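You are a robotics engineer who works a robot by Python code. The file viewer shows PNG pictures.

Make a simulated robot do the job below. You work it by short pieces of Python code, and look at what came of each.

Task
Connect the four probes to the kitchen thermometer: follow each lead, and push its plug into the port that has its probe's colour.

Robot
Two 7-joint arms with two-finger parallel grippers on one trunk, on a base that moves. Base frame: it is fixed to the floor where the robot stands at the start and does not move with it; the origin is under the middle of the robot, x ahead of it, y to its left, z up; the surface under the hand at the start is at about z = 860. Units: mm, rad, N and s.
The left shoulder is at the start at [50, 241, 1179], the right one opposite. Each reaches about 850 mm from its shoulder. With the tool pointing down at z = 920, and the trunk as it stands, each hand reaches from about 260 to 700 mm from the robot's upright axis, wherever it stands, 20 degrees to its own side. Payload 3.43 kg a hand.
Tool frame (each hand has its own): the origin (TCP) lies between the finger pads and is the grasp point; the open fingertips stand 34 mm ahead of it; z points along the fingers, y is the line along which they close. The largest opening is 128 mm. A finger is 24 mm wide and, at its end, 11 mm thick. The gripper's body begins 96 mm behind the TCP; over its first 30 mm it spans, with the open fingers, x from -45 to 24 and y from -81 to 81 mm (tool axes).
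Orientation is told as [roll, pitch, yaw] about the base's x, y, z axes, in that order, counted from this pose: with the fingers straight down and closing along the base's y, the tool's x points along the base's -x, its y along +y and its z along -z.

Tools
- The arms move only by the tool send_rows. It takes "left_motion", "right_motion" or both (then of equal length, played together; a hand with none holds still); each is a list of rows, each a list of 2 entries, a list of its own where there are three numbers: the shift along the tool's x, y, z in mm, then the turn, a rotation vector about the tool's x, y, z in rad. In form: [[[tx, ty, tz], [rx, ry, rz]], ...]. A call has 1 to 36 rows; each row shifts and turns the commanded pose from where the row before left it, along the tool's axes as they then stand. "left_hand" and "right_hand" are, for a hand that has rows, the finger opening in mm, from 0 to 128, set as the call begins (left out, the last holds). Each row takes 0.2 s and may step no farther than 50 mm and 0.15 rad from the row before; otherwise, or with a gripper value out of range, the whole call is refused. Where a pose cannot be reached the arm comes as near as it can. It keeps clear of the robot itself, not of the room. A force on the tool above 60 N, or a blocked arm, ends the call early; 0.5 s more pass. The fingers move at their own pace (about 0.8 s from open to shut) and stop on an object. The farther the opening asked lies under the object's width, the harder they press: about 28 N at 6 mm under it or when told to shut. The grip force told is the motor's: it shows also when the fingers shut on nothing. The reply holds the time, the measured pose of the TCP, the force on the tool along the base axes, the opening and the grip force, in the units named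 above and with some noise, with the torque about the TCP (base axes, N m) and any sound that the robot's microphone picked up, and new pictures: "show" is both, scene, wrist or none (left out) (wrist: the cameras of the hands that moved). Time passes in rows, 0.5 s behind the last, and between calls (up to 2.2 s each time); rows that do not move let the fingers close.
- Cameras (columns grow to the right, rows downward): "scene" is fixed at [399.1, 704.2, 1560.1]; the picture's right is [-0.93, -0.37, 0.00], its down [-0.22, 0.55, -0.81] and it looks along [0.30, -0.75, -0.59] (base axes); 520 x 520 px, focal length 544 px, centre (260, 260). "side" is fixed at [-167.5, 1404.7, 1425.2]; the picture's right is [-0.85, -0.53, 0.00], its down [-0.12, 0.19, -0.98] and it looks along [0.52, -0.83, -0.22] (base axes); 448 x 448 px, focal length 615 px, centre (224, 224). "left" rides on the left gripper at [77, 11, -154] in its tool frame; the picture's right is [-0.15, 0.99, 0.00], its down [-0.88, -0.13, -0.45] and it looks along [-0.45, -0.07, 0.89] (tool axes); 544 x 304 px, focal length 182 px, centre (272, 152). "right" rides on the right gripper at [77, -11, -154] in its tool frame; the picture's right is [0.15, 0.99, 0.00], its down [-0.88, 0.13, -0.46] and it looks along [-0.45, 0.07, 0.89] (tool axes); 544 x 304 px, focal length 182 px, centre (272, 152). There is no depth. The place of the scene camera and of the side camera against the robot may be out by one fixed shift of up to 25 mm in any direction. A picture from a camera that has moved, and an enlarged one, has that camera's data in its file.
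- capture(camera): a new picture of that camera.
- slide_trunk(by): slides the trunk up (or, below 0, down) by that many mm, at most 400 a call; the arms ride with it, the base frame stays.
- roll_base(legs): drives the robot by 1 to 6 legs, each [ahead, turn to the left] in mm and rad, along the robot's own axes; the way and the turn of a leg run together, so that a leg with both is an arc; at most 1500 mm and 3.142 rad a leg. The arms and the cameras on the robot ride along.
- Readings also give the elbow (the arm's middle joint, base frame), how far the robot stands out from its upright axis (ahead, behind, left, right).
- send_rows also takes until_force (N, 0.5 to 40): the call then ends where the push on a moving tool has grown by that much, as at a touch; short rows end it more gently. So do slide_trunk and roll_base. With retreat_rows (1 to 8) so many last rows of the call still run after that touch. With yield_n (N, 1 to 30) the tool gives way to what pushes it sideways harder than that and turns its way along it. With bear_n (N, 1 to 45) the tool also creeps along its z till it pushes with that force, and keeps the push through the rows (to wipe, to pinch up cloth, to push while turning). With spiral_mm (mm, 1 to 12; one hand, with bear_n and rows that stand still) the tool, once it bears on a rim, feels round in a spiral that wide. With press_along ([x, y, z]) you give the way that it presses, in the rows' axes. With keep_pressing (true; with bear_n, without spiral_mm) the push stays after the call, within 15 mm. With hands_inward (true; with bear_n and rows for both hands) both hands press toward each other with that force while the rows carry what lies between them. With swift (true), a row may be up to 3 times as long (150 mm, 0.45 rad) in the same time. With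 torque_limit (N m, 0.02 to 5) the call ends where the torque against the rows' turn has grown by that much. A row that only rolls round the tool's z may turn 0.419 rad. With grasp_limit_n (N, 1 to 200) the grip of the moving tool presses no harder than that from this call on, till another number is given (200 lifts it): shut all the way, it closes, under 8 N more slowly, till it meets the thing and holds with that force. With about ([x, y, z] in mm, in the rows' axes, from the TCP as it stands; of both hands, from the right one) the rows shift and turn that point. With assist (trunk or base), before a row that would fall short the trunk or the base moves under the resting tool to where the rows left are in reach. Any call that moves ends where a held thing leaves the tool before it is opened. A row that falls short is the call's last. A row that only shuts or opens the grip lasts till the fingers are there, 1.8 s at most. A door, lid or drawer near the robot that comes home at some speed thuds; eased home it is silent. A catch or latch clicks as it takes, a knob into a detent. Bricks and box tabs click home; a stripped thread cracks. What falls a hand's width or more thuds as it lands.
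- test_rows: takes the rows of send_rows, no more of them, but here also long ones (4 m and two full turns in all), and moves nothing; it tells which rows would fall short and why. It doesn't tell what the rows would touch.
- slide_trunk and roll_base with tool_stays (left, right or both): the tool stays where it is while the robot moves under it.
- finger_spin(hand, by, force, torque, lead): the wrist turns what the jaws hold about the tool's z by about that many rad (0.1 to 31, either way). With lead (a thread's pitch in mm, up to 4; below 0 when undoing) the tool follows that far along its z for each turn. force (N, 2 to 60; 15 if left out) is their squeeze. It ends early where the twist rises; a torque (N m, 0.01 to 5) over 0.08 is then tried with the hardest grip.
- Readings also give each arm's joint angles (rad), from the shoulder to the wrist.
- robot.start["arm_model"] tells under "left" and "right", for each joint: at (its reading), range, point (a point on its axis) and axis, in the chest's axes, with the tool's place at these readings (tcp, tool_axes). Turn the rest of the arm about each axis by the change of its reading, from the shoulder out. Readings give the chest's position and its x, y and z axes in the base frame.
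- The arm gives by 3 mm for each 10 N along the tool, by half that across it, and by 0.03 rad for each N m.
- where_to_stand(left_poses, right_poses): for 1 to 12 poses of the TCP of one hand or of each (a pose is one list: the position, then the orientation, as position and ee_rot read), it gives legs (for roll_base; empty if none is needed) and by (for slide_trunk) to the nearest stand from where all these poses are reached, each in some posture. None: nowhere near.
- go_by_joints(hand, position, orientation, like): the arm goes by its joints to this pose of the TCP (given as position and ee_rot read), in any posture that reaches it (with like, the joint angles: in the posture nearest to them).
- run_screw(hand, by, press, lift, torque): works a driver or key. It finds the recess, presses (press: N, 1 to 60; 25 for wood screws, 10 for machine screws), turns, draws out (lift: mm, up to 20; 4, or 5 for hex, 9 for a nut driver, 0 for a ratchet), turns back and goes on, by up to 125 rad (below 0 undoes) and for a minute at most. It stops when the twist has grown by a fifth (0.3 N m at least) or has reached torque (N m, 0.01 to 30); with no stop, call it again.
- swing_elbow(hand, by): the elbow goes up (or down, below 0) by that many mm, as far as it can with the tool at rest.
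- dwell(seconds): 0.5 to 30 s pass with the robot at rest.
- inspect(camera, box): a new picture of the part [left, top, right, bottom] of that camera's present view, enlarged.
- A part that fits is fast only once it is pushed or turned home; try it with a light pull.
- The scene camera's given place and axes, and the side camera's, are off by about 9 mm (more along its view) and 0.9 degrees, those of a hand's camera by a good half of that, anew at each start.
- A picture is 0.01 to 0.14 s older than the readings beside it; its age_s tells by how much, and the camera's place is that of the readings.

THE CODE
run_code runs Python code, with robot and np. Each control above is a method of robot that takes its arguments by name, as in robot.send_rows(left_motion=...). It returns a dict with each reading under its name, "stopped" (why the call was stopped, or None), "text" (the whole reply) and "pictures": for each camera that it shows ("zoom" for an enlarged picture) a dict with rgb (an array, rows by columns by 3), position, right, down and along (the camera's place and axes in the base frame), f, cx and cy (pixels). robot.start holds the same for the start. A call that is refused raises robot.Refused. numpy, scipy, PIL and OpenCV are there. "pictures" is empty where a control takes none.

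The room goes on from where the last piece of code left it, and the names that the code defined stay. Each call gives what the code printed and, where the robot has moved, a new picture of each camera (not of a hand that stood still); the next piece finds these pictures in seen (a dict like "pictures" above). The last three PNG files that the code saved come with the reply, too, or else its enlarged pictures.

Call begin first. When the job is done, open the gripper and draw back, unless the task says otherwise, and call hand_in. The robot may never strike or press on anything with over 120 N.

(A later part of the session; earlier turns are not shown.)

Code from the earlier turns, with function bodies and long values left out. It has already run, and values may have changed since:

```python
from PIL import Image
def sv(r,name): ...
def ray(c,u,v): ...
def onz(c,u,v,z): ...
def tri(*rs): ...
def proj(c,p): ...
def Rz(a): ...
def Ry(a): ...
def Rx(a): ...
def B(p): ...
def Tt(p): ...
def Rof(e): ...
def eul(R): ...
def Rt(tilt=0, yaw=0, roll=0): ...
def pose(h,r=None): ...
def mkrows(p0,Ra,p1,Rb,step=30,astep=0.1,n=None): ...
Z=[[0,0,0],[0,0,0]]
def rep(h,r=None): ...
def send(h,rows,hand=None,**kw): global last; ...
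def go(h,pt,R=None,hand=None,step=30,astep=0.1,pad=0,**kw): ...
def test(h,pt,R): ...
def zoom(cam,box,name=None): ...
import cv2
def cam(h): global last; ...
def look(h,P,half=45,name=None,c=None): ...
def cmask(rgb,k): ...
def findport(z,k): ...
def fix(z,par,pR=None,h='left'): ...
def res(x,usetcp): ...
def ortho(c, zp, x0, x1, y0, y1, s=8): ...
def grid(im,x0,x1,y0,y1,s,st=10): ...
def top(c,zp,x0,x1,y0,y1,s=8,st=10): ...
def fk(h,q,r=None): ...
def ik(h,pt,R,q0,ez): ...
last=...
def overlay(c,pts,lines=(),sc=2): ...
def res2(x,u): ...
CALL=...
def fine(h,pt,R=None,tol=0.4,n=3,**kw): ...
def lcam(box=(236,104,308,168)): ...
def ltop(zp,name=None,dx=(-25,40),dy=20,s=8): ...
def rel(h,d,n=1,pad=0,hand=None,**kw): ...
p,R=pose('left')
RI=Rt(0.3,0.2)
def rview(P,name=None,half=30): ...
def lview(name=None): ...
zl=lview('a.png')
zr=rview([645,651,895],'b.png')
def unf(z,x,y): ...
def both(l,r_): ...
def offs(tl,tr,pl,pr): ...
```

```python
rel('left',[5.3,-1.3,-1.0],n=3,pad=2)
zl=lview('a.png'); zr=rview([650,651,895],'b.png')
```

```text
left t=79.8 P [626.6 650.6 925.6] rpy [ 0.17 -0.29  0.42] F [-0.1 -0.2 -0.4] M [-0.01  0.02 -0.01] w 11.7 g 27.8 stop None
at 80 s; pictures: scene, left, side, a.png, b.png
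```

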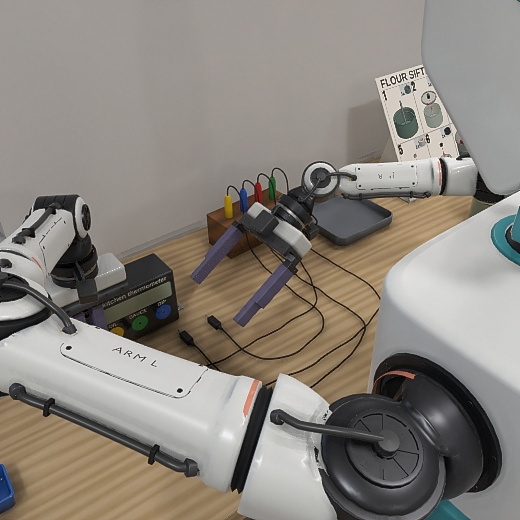

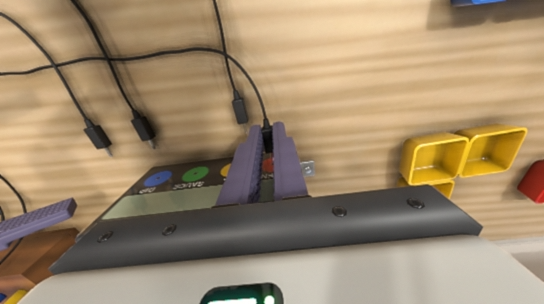

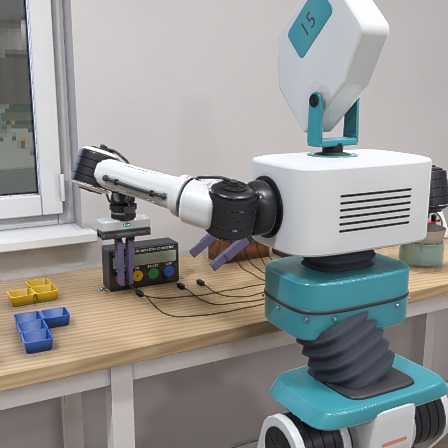

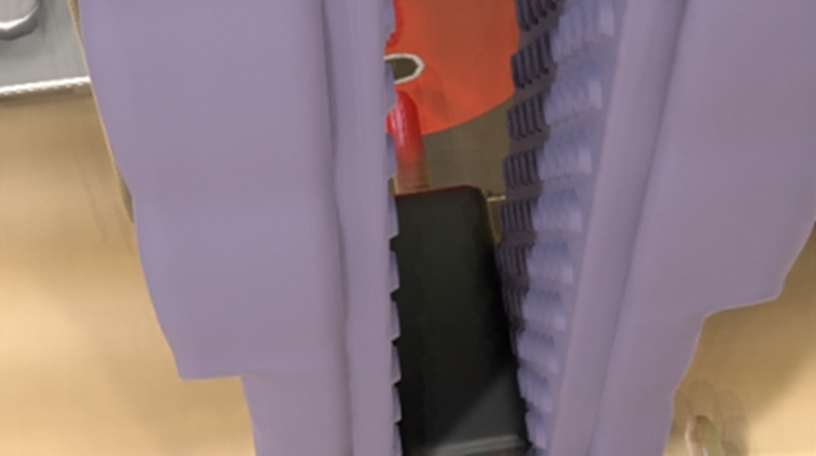

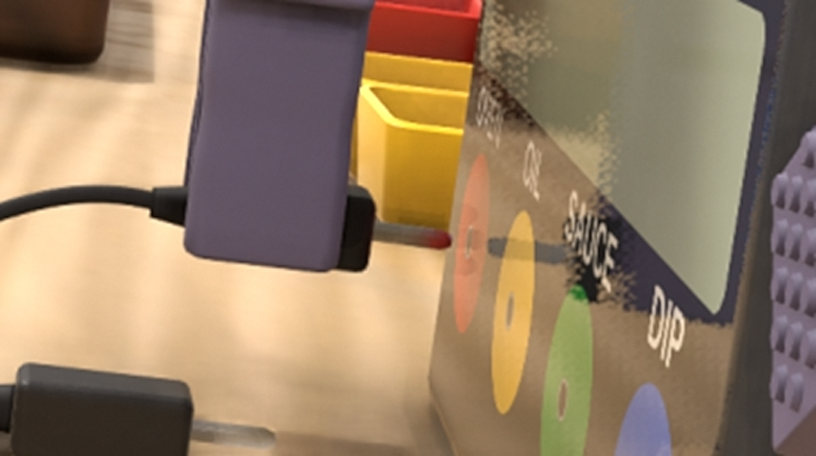

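```python
d=offs((403,92),(452,241),(399,69),(470,243))
rel('left',[8,0,0],n=8,pad=2,until_force=6)
zl=lview('a.png'); zr=rview([650,651,895],'b.png')
```

```text
tip [659.311 650.191 894.67 ] [1.55 1.55] port [662.2   650.233 894.675] [1.44 1.44] d [2.888 0.042 0.004]
left t=82.0 P [635.  650.3 924.7] rpy [-0.06 -0.23  0.59] F [-2.4 -0.9  0.2] M [-0.01  0.09 -0.05] w 11.7 g 27.9 stop None
at 82 s; pictures: scene, left, side, a.png, b.png
```

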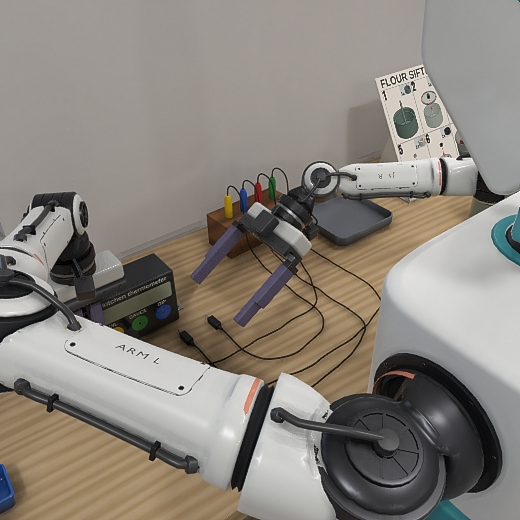

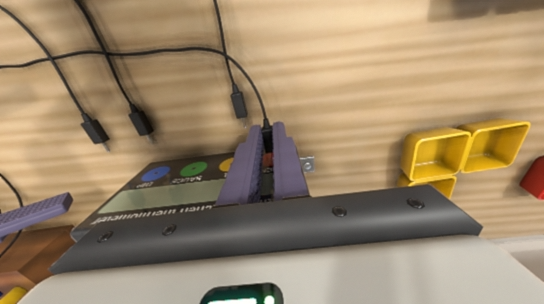

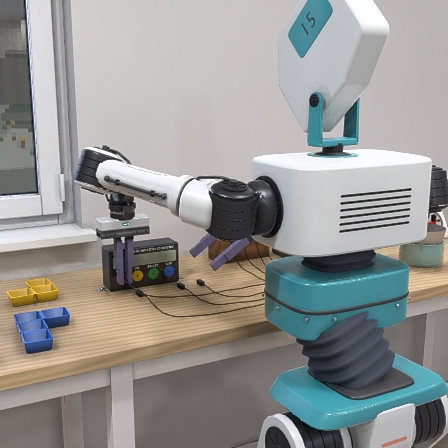

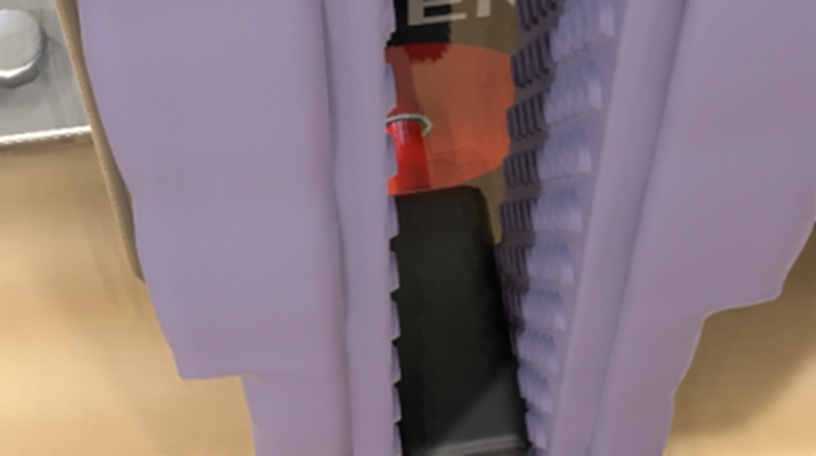

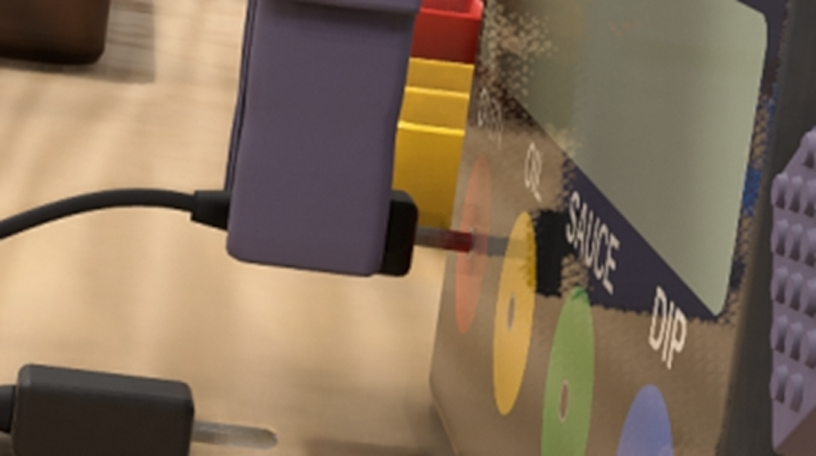

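```python
def snd(r):
    return [l for l in r['text'].split('\n') if any(w in l.lower() for w in('sound','click','heard','micro'))]
for i in range(8):
    r=rel('left',[1.5,0,0],n=2,pad=3,until_force=15); print('   ',snd(r))
    if r['stopped'] or Tt(r['left_contact_force'])[0]<-14: break
print(r['text'])
zl=lview('a.png'); zr=rview([650,651,895],'b.png')
```

```text
left t=83.2 P [635.2 650.2 924.7] rpy [ 0.06 -0.23  0.59] F [-3.5 -1.   0.7] M [-0.02  0.09  0.  ] w 11.7 g 27.8 stop None
    []
left t=84.4 P [635.5 650.9 924.7] rpy [ 0.06 -0.17  0.48] F [-5.4 -1.3  0.5] M [-0.02  0.12  0.  ] w 11.7 g 28.5 stop None
    []
left t=85.6 P [637.5 649.3 925.1] rpy [-0.   -0.34  0.36] F [-4.4 -1.3  0.1] M [-0.02  0.11 -0.06] w 11.7 g 28.1 stop None
    []
left t=86.8 P [638.5 649.5 925.2] rpy [ 0.11 -0.06  0.42] F [-6.1 -1.1  0.9] M [-0.03  0.11 -0.03] w 11.7 g 28.2 stop None
    []
left t=88.0 P [639.  649.6 925.2] rpy [-0.06  0.11  0.31] F [-7.5 -1.9  0.4] M [-0.07  0.19 -0.06] w 11.7 g 28.3 stop None
    []
left t=89.2 P [640.7 650.8 925.8] rpy [0.06 0.29 0.25] F [-8.  -1.8  2.2] M [-0.06  0.2  -0.05] w 11.7 g 28.0 stop None
    []
left t=90.4 P [641.3 650.6 925.8] rpy [-0.    0.23  0.31] F [-11.3  -0.9   3.7] M [-0.02  0.21 -0.03] w 11.7 g 27.7 stop None
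    []
left t=91.6 P [640.2 650.7 924.2] rpy [0.   0.4  0.48] F [-11.2  -1.9   2.2] M [-0.08  0.22 -0.06] w 11.7 g 28.5 stop None
    []
time: 91.6
left_position: [880.2, 241.9, 924.2]
left_ee_rot: [0.0, 0.007, -0.517]
left_contact_force: [-10.6, 4.0, 2.2]
left_mean force: [-10.39, 4.19, 2.04]
left_wrist_torque: [0.04, 0.23, -0.06]
left_gripper_width: 11.7
left_finger_force: 28.5
left_joint angles: [1.785, 0.599, -2.03, 1.178, 1.874, -1.344, 0.51]
left_elbow: [715.2, 479.0, 1224.3]
right_position: [720.3, 69.2, 955.6]
right_ee_rot: [-0.002, -0.969, 1.017]
right_contact_force: [0.4, 0.5, 0.1]
right_mean force: [-0.29, -0.19, 0.15]
right_wrist_torque: [-0.02, 0.03, 0.02]
right_gripper_width: 128.0
right_finger_force: 0.0
right_joint angles: [1.299, 0.503, -1.438, 1.433, -1.082, 0.812, 2.208]
right_elbow: [337.6, -196.9, 1104.0]
left joints allow a turn about the tool's z of: [3.491, -2.618]
trunk travel left (down, up): [-348.0, 54.0]
robot x, y, heading: [245.3, 290.2, -0.527]
stands out: [623.0, 280.0, 472.0, 440.0]
chest position: [243.3, 291.4, 1176.4]
chest axes: [[0.8645, -0.5027, 0.0013], [0.5027, 0.8645, 0.0002], [-0.0013, 0.0005, 1.0]]
at 92 s; pictures: scene, left, side, a.png, b.png
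```

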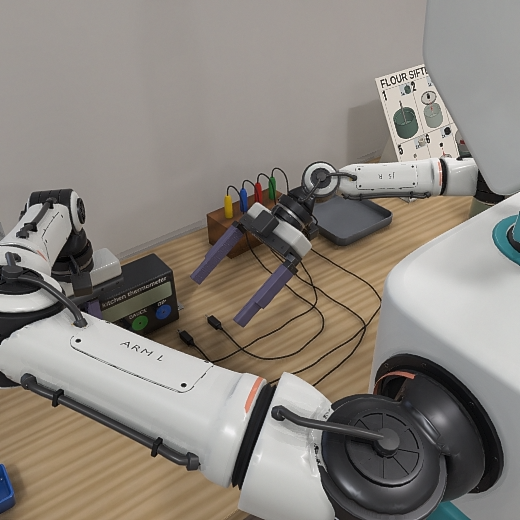

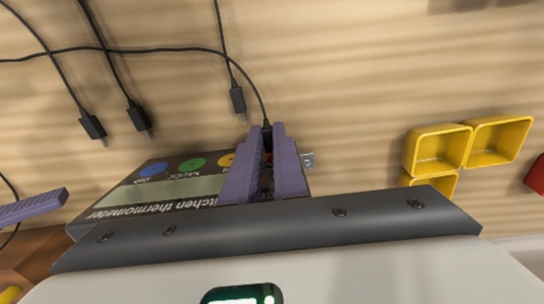

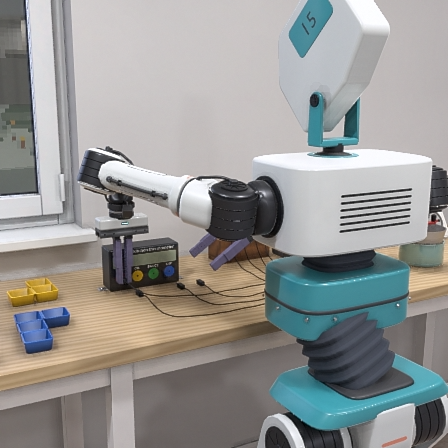

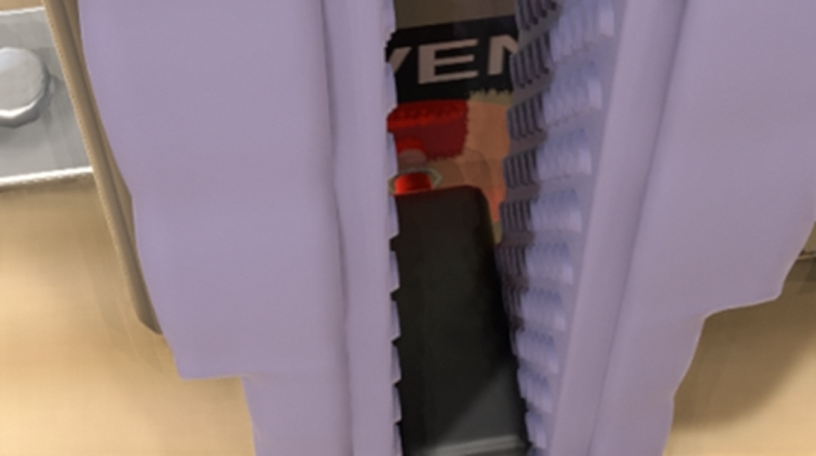

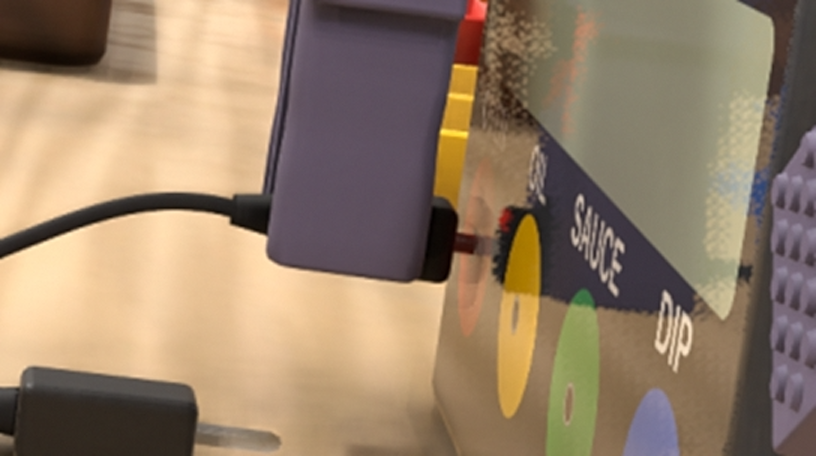

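```python
def mf(r=None):
    r=r or last; return Tt(r.get('left_mean force',r['left_contact_force']))
rel('left',[0,-0.4,0.6],pad=3); print(mf())
for i in range(6):
    r=rel('left',[1.5,0,0],n=2,pad=3,until_force=15); print('   ',snd(r),mf())
    if r['stopped'] or mf()[0]<-17: break
zl=lview('a.png'); zr=rview([650,651,895],'b.png')
```

```text
left t=92.5 P [640.6 650.7 924.2] rpy [0.11 0.52 0.59] F [-12.6  -1.    1.9] M [-0.04  0.28  0.  ] w 11.7 g 27.6 stop None
[-12.158  -0.841   2.24 ]
left t=93.7 P [646.  649.9 924.5] rpy [0.06 0.34 0.42] F [-9.3 -0.5  1.7] M [ 0.01  0.22 -0.01] w 11.7 g 28.3 stop None
    ['heard: snap'] [-8.793 -0.324  1.76 ]
left t=94.9 P [646.5 650.  924.6] rpy [0.06 0.34 0.54] F [-9.3  0.1  1.8] M [ 0.03  0.23 -0.02] w 11.7 g 27.9 stop None
    [] [-9.128  0.014  0.54 ]
left t=96.1 P [644.7 650.9 926. ] rpy [0.29 0.57 0.31] F [-13.    0.5   2.9] M [-0.    0.24 -0.03] w 11.7 g 28.0 stop None
    [] [-12.937  -0.194   2.25 ]
left t=97.3 P [644.8 650.9 926.1] rpy [0.06 0.63 0.42] F [-15.6  -0.    2.7] M [ 0.    0.28 -0.04] w 11.7 g 28.2 stop None
    [] [-15.95  -0.38   2.27]
left t=98.5 P [644.9 650.9 926.2] rpy [0.17 0.92 0.31] F [-19.   -0.9   3.6] M [-0.03  0.37 -0.02] w 11.7 g 27.5 stop None
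    [] [-18.988  -0.962   2.56 ]
at 99 s; pictures: scene, left, side, a.png, b.png
```

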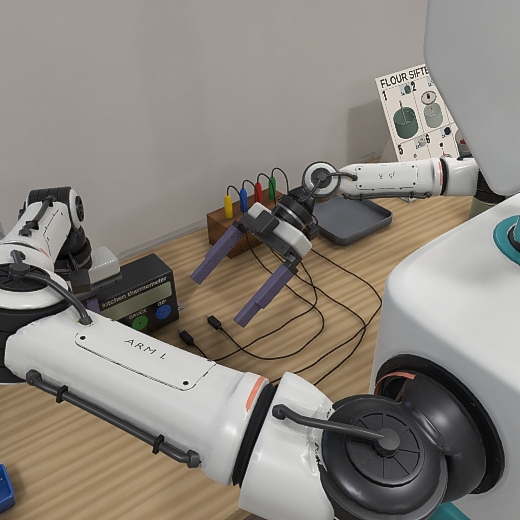

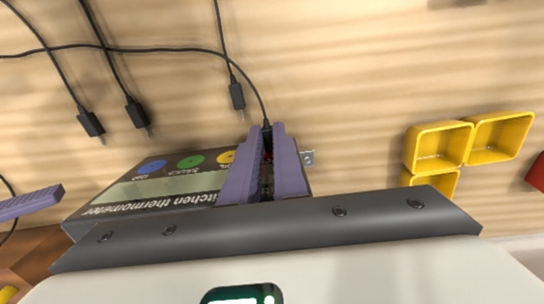

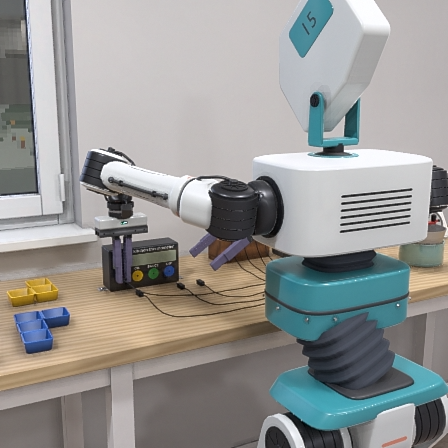

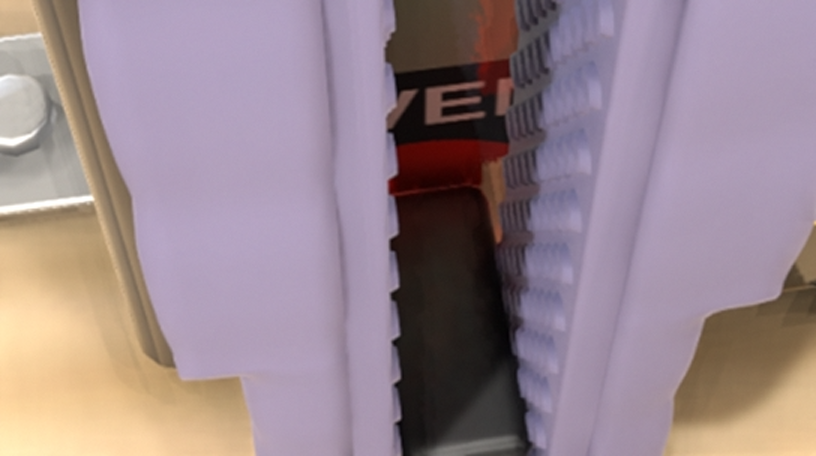

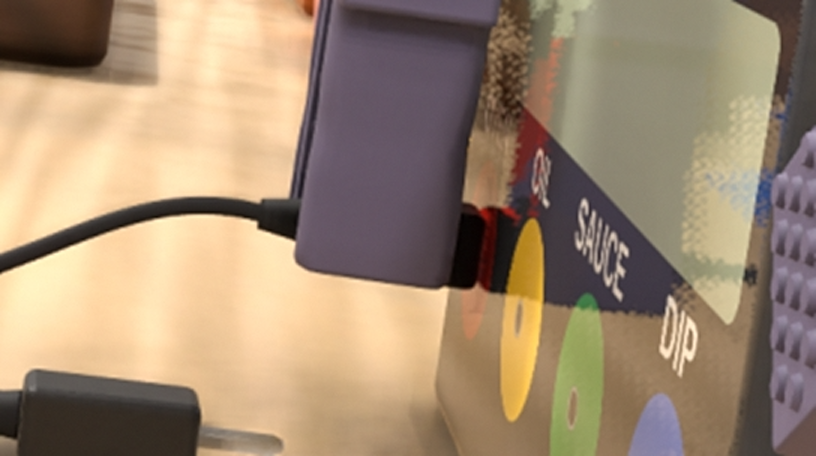

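```python
rel('left',[-7,0,0],n=5,pad=3); print(mf())
for i in range(5):
    if mf()[0]>1.8: break
    rel('left',[-1.2,0,0],pad=3); print(mf(),snd(last))
zr1=rview([650,651,895],'a.png')
rel('left',[2.0,0,0],pad=3); print(mf())
send('left',[Z]*4,hand=22)
rel('left',[-2,0,45],n=5,pad=1)
zr=rview([650,651,895],'b.png')
```

```text
left t=100.2 P [644.4 651.  925.8] rpy [-0.06  0.    0.42] F [-5.4 -0.4  0.1] M [-0.04  0.14 -0.05] w 11.7 g 27.7 stop None
[-6.333 -0.978  0.26 ]
left t=101.1 P [644.3 650.9 925.7] rpy [ 0.06 -0.11  0.54] F [-3.9 -0.9  0.7] M [-0.02  0.02  0.01] w 11.7 g 28.6 stop None
[-3.432 -0.88   0.32 ] []
left t=102.0 P [644.3 650.9 925.6] rpy [ 0.06 -0.17  0.54] F [ 0.3 -0.7 -2.7] M [-0.02  0.07 -0.01] w 11.7 g 28.1 stop None
[-0.085 -0.512 -2.13 ] []
left t=102.9 P [644.2 651.  925.6] rpy [-0.06 -0.4   0.42] F [ 1.9 -1.8 -3.2] M [-0.04 -0.03 -0.03] w 11.7 g 27.6 stop None
[ 1.967 -0.94  -3.55 ] []
left t=103.8 P [644.4 651.  925.8] rpy [ 0.06 -0.11  0.31] F [-3.  -1.4 -1.8] M [-0.03  0.07 -0.05] w 11.7 g 27.8 stop None
[-2.476 -1.192 -1.85 ]
left t=105.2 P [645.9 651.2 924.7] rpy [ 0.06 -0.11  0.31] F [-0.9 -0.2 -0.3] M [-0.01 -0.02  0.03] w 21.8 g 0.0 stop None
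left t=106.6 P [642.6 649.4 970.8] rpy [ 0.06 -0.11  0.31] F [-0.2 -0.1 -0.6] M [-0.01  0.01 -0.02] w 21.8 g 0.1 stop None
at 107 s; pictures: scene, left, side, a.png, b.png
```

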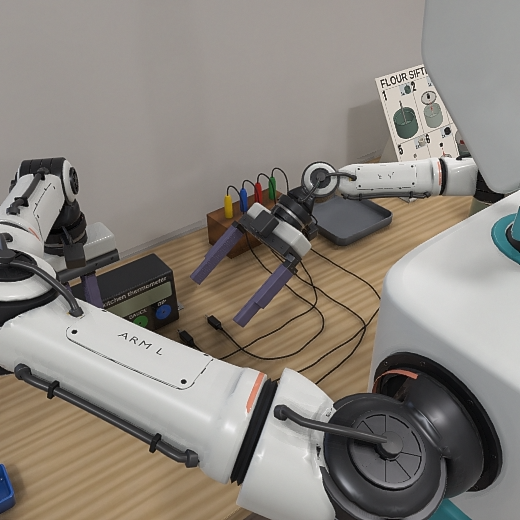

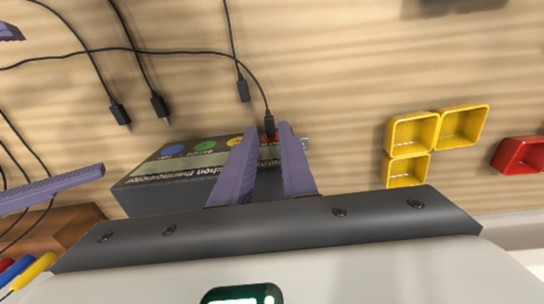

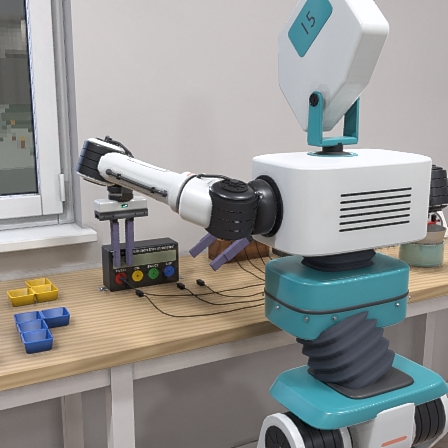

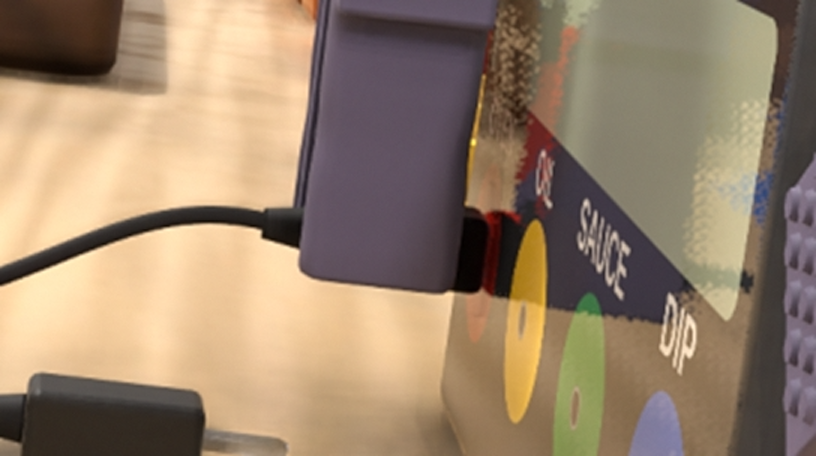

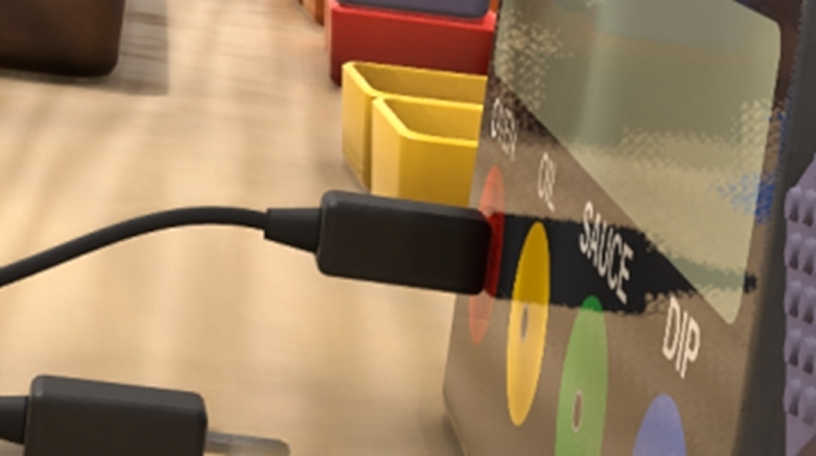

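```python
go('right',[590,330,960],Rt(55,88),step=25)
go('left',[600,640,975],Rt(0),hand=60,step=20)
go('left',[600,505,965],Rt(0),step=25,pad=2)
z=zoom('left',[152,20,392,170]); c=fix(z,CALL,pose('left'))
Image.fromarray(top(c,868,480,680,400,680,s=3,st=20)).save('a.png')
ltop(872,'b.png',dx=(-40,45),dy=25)
```

```text
right t=107.9 P [590.4 332.4 960.3] rpy [ -0.17 -54.83  88.26] F [-0.4 -0.6 -0.6] M [ 0.02 -0.03  0.02] w 128.0 g 0.2 stop None
left t=108.9 P [599.9 640.4 974.7] rpy [ 0.11 -0.4  -0.04] F [-0.   0.2  0.8] M [ 0.02  0.02 -0.01] w 60.1 g 0.1 stop None
left t=110.6 P [600.9 504.5 966.6] rpy [-0.06  0.11  0.13] F [-0.1  0.1 -0.2] M [-0.   -0.04 -0.02] w 60.1 g 0.1 stop None
at 111 s; pictures: scene, right, left, side, a.png, b.png
```

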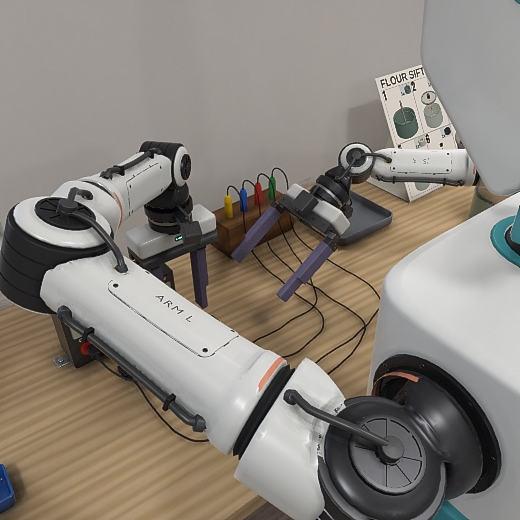

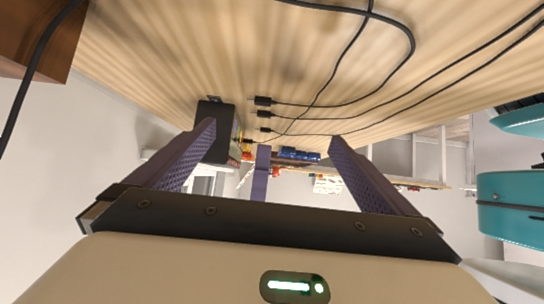

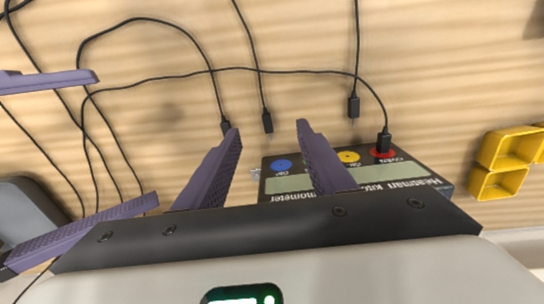

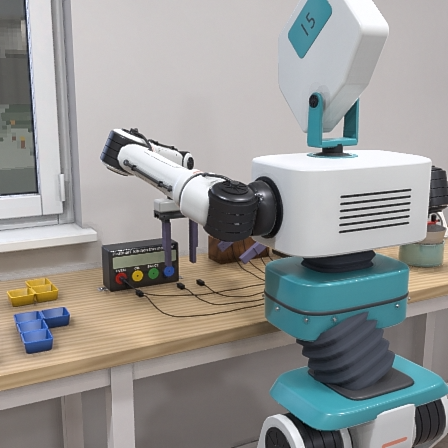

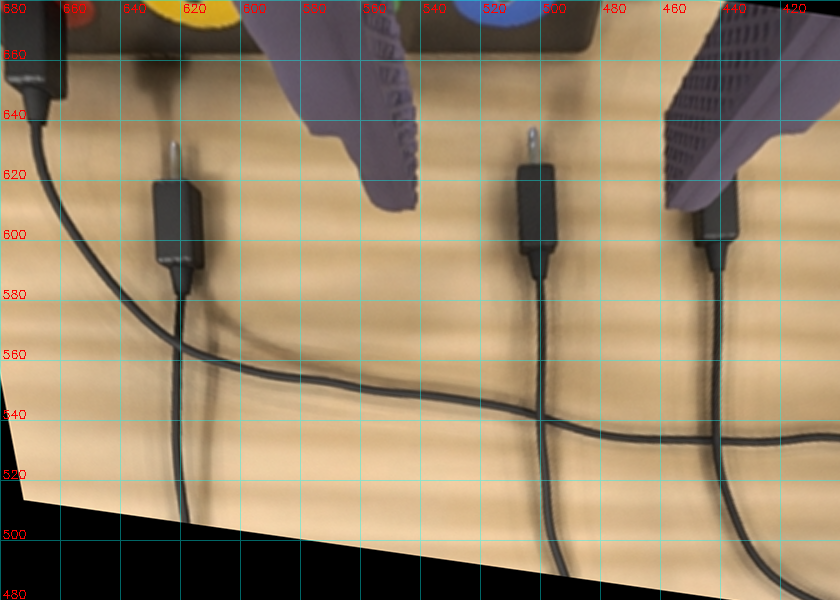

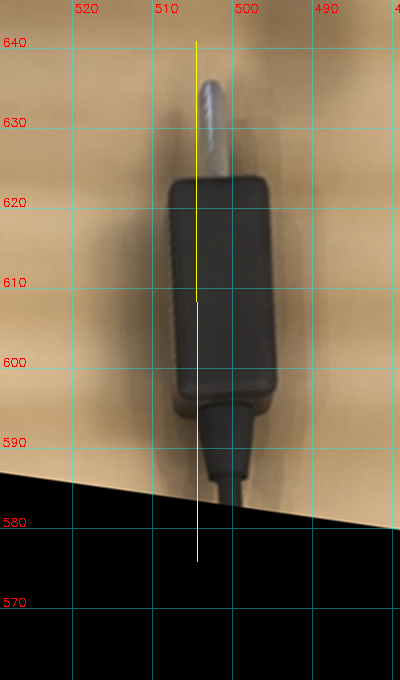

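```python
go('left',[605,501,940],Rt(0,2.3),hand=26,step=10,pad=2)
go('left',[605,501,912],Rt(0,2.3),step=10,pad=2)
ltop(872,'a.png')
```

```text
left t=111.7 P [606.  500.5 939.6] rpy [0.   0.4  2.25] F [ 0.2 -0.1 -0.4] M [ 0.02 -0.05 -0.02] w 25.5 g 0.0 stop None
left t=112.7 P [606.1 502.2 912. ] rpy [ 0.   -0.23  2.2 ] F [ 0.5 -0.3 -0.3] M [-0.01  0.    0.02] w 25.5 g 0.1 stop None
at 113 s; pictures: scene, left, side, a.png
```

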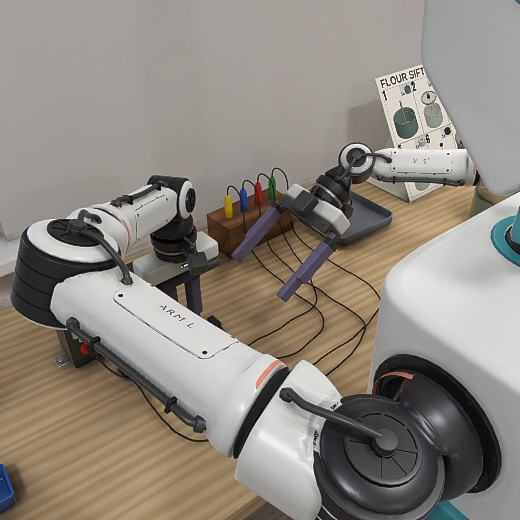

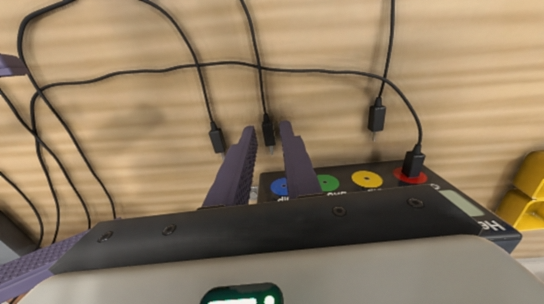

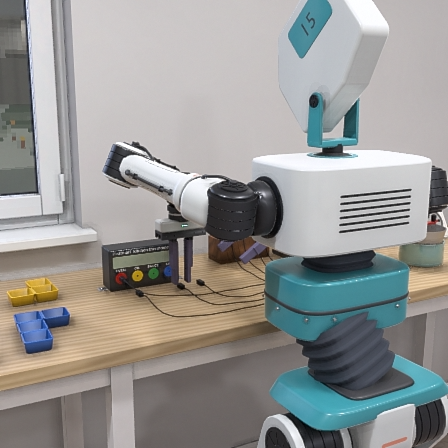

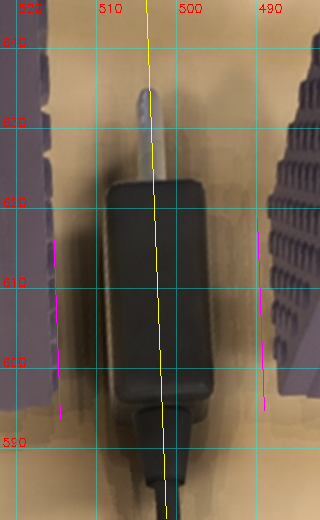

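```python
def pick(dz,dx=0,dy=0):
    r=rel('left',[dx,dy,dz],n=7,pad=1,until_force=4)
    if r['stopped']: rel('left',[0,0,1.0],pad=1)
    send('left',[Z]*5,hand=0)
    assert 9.5<last['left_gripper_width']<13.5
pick(-16.7,0.5,0)
rel('left',[0,0,30],n=5,pad=1)
go('left',[620,558,925],Rt(0.25,0.3),step=10,pad=2)
go('right',[590,350,955],Rt(55,88),step=15,pad=2)
zl=lview('a.png'); zr=rview([645,558,895],'b.png')
```

```text
left t=114.5 P [606.5 500.5 895.6] rpy [ 0.   -0.23  2.2 ] F [-0.4 -0.3  0.2] M [-0.   -0.06 -0.01] w 25.5 g 0.0 stop None
left t=116.1 P [606.5 500.5 895.5] rpy [ 0.   -0.23  2.2 ] F [0.  0.4 0.4] M [-0.01  0.   -0.01] w 12.0 g 27.8 stop None
left t=117.5 P [604.9 501.2 924.9] rpy [ 0.   -0.23  2.2 ] F [ 0.8  0.7 -0.1] M [-0.01  0.01 -0.02] w 12.0 g 27.9 stop None
left t=119.2 P [618.7 557.8 925.3] rpy [-0.17 -0.23  0.71] F [ 0.6 -0.4 -0.2] M [ 0.01 -0.    0.  ] w 12.0 g 27.9 stop None
right t=120.1 P [591.4 348.9 955.9] rpy [  0.   -54.83  87.8 ] F [-0.3  1.2 -0.3] M [0.02 0.02 0.01] w 128.0 g 0.0 stop None
at 120 s; pictures: scene, right, left, side, a.png, b.png
```

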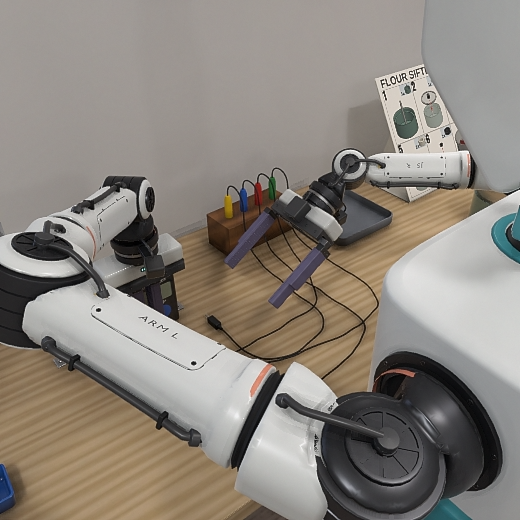

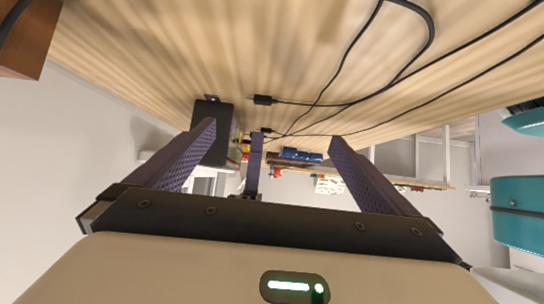

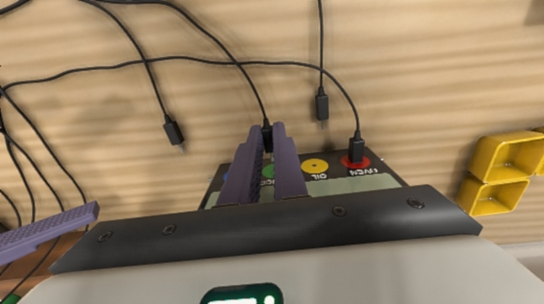

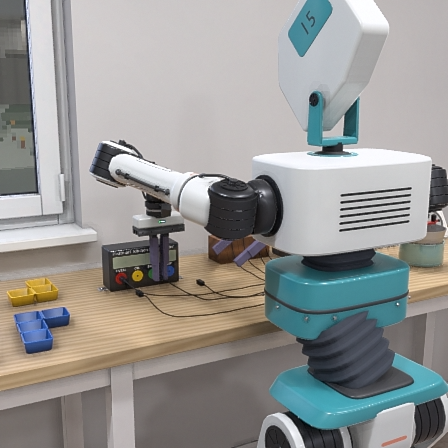

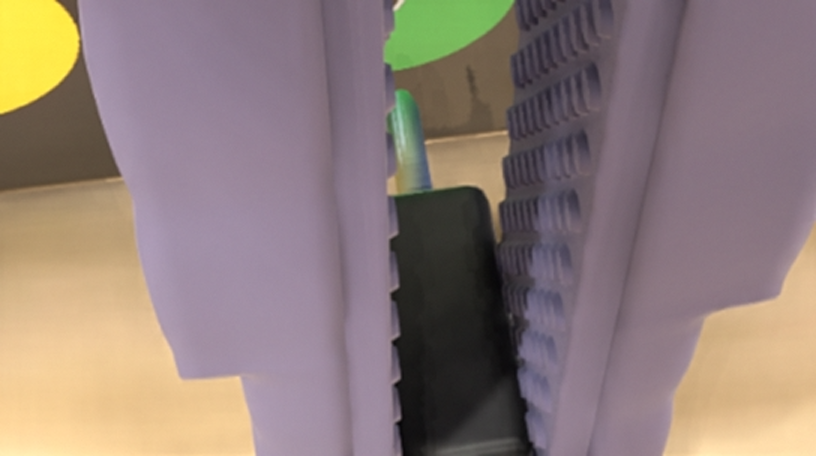

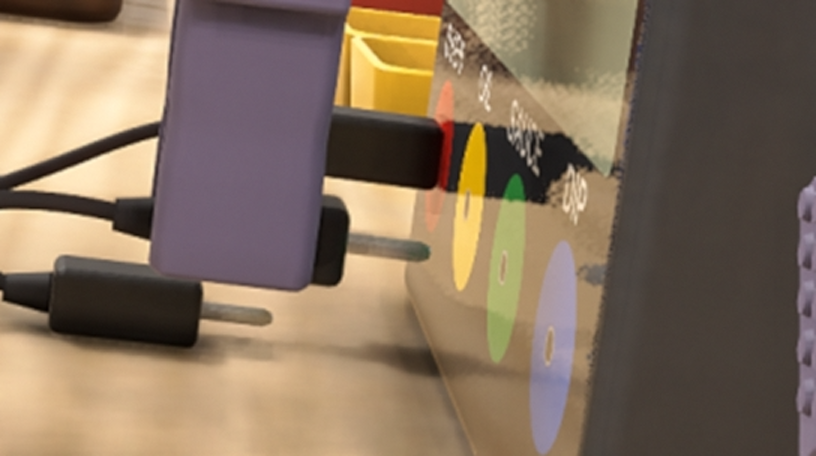

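```python
d=offs((403,90),(430,251),(383,-2),(503,268))
rel('left',[d[0]-3.5,d[1],d[2]],n=4,pad=2)
zl=lview('a.png'); zr=rview([650,558,895],'b.png')
```

```text
tip [650.346 557.035 894.408] [1.85 1.85] port [662.247 557.593 893.169] [1.97 1.97] d [11.901  0.558 -1.24 ]
left t=121.4 P [627.6 556.6 924.8] rpy [-0.17 -0.11  0.59] F [-0.8  0.1 -0.2] M [ 0.02 -0.02 -0.03] w 12.0 g 27.8 stop None
at 121 s; pictures: scene, left, side, a.png, b.png
```

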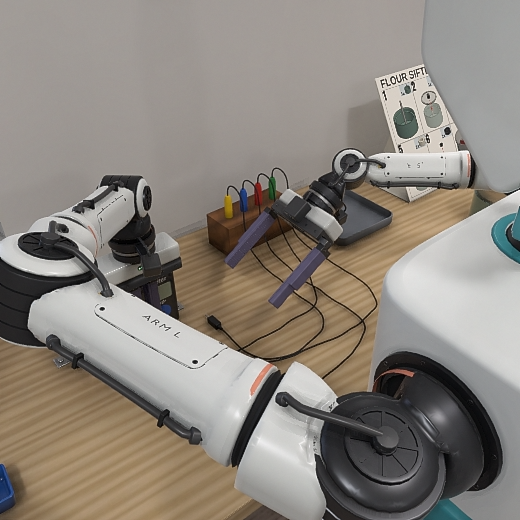

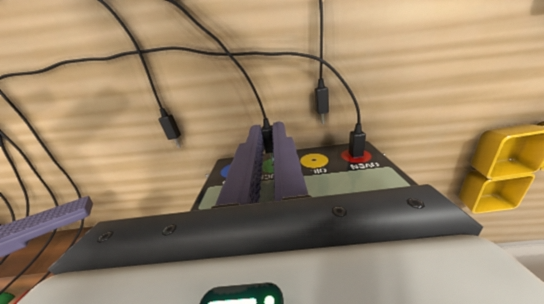

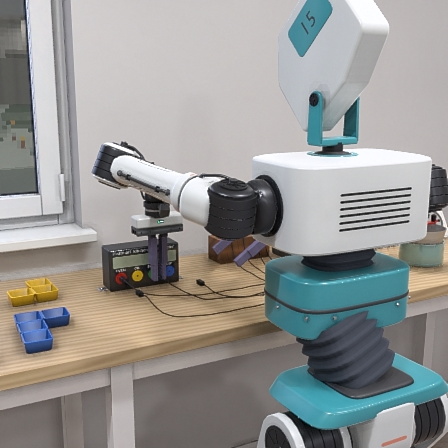

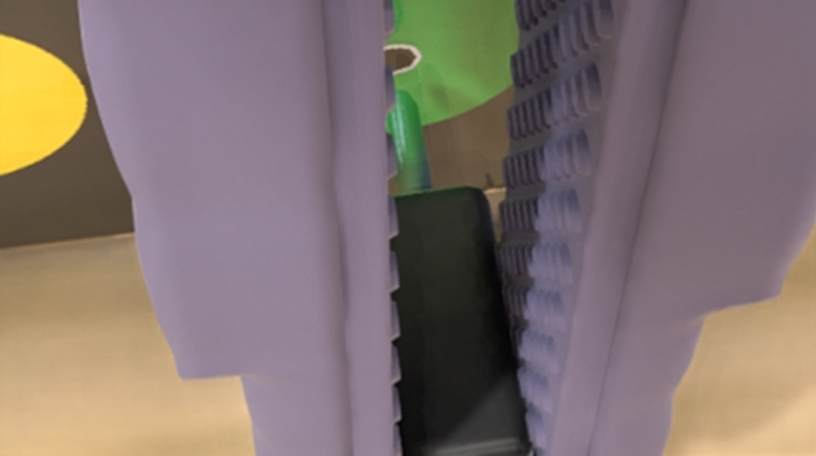

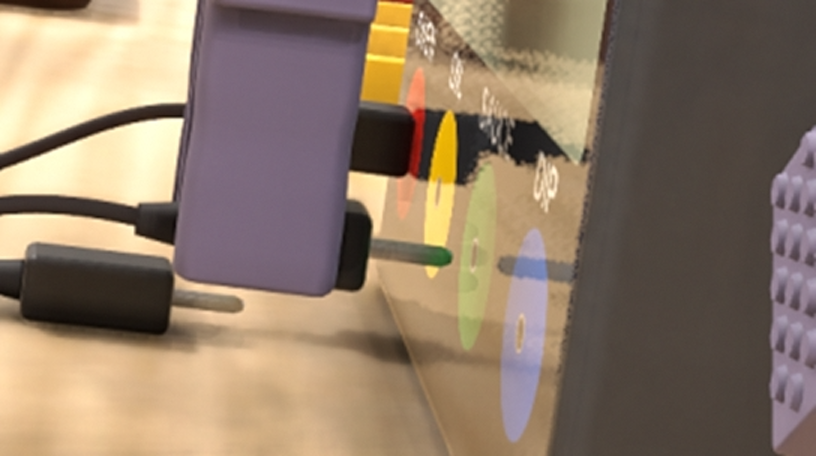

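```python
d=offs((403,90),(452,257),(396,59),(474,255))
rel('left',[0.5,d[1],d[2]],pad=1)
rel('left',[8,0,0],n=8,pad=3,until_force=6)
zl=lview('a.png'); zr=rview([650,558,895],'b.png')
```

```text
tip [659.153 556.372 892.984] [2.61 2.61] port [662.513 556.662 893.693] [2.56 2.56] d [3.36  0.29  0.709]
left t=121.9 P [628.3 558.5 924. ] rpy [-0.23 -0.23  0.71] F [0.5 0.1 0.4] M [ 0.04  0.   -0.02] w 12.0 g 28.2 stop None
left t=124.3 P [634.9 558.9 924.2] rpy [-0.34 -0.11  0.36] F [-3.5 -2.1  2.2] M [-0.08  0.04 -0.07] w 12.0 g 27.9 stop None
at 124 s; pictures: scene, left, side, a.png, b.png
```

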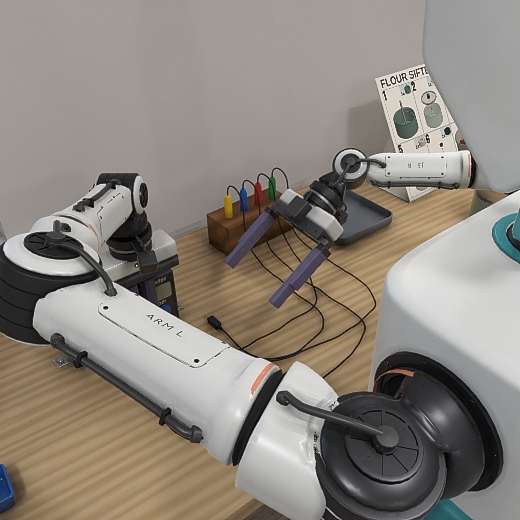

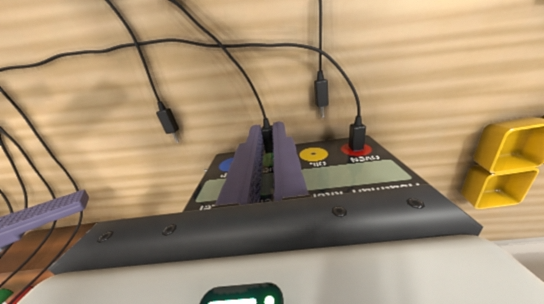

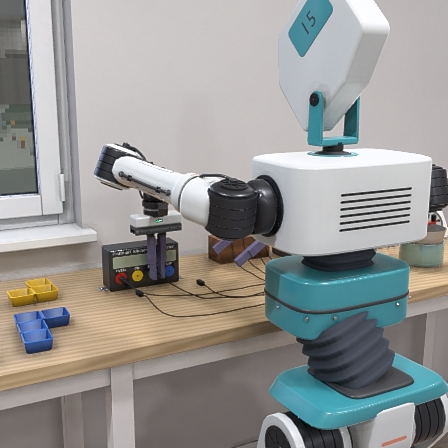

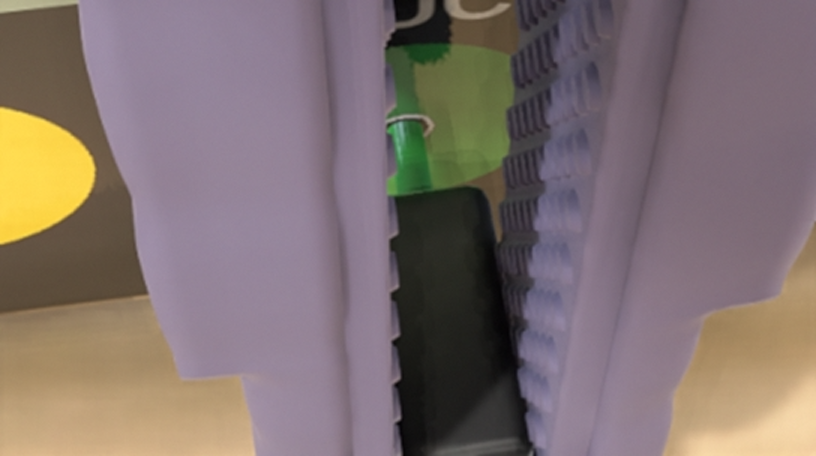

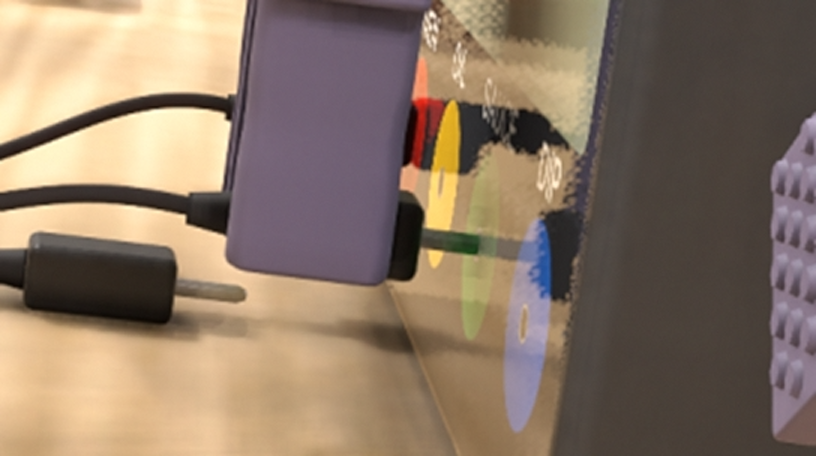

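```python
def home(maxn=16):
    snapped=False
    for i in range(maxn):
        f=mf(); dy=np.clip(0.2*f[1],-.4,.4) if abs(f[1])>1 else 0; dz=np.clip(0.1*f[2],-.3,.3) if abs(f[2])>1.5 else 0
        r=rel('left',[1.5,dy,dz],n=2,pad=3,until_force=15); s_=snd(r); print('   ',s_,mf())
        snapped|=bool(s_)
        if r['stopped'] or mf()[0]<(-15 if snapped else -20): break
    return snapped
print(home())
zl=lview('a.png'); zr=rview([650,558,895],'b.png')
```

```text
left t=125.5 P [636.3 559.3 924.5] rpy [-0.4  -0.06  0.54] F [-1.9 -1.2  1.6] M [-0.05  0.01 -0.03] w 12.0 g 28.5 stop None
    [] [-3.162 -1.544  1.26 ]
left t=126.7 P [637.  558.7 923.3] rpy [-0.29 -0.06  0.54] F [-2.5 -0.3  1.5] M [ 0.    0.06 -0.04] w 12.0 g 28.4 stop None
    [] [-3.376 -1.055  1.88 ]
left t=127.9 P [637.6 558.7 923.4] rpy [-0.17  0.11  0.65] F [-4.1 -0.7  0.2] M [0.03 0.12 0.  ] w 12.0 g 28.0 stop None
    [] [-4.904 -0.832  0.8  ]
left t=129.1 P [639.3 558.9 925. ] rpy [-0.06  0.29  0.65] F [-7.9 -0.2  0.5] M [ 0.    0.17 -0.01] w 12.0 g 27.7 stop None
    [] [-6.82  -0.058  0.84 ]
left t=130.3 P [639.8 559.1 925. ] rpy [-0.06  0.23  0.31] F [-7.  -0.5  1.5] M [-0.03  0.2  -0.03] w 12.0 g 28.0 stop None
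    [] [-8.132 -0.507  0.52 ]
left t=131.5 P [641.4 558.9 924. ] rpy [0.06 0.4  0.48] F [-9.3  0.9  0.3] M [0.01 0.22 0.01] w 12.0 g 27.6 stop None
    [] [-9.963  0.258  1.14 ]
left t=132.7 P [641.7 558.9 924. ] rpy [0.17 0.52 0.48] F [-11.7   1.2   1.7] M [0.02 0.27 0.04] w 12.0 g 27.5 stop None
    [] [-10.734   0.91    1.73 ]
left t=133.9 P [645.3 558.6 924.5] rpy [-0.06  0.4   0.48] F [-9.3 -1.   1.3] M [-0.04  0.21 -0.05] w 12.0 g 28.2 stop None
    ['heard: snap'] [-8.911 -0.6    0.89 ]
left t=135.1 P [645.8 558.6 924.5] rpy [0.06 0.4  0.48] F [-10.8   0.5   1.9] M [ 0.02  0.23 -0.05] w 12.0 g 28.1 stop None
    [] [-9.275  0.068  1.25 ]
left t=136.3 P [645.2 558.6 925.1] rpy [-0.06  0.57  0.25] F [-11.8  -0.7   1.7] M [-0.03  0.25 -0.04] w 12.0 g 28.2 stop None
    [] [-10.914  -0.813   1.7  ]
left t=137.5 P [645.3 558.6 925.1] rpy [-0.    0.8   0.19] F [-13.6  -1.5   2.6] M [-0.02  0.24 -0.05] w 12.0 g 28.6 stop None
    [] [-13.282  -1.215   1.89 ]
left t=138.7 P [645.4 558.5 925.2] rpy [0.17 0.92 0.42] F [-16.7   1.9   3.2] M [0.01 0.28 0.  ] w 12.0 g 28.1 stop None
    [] [-16.879   0.884   2.99 ]
True
at 139 s; pictures: scene, left, side, a.png, b.png
```

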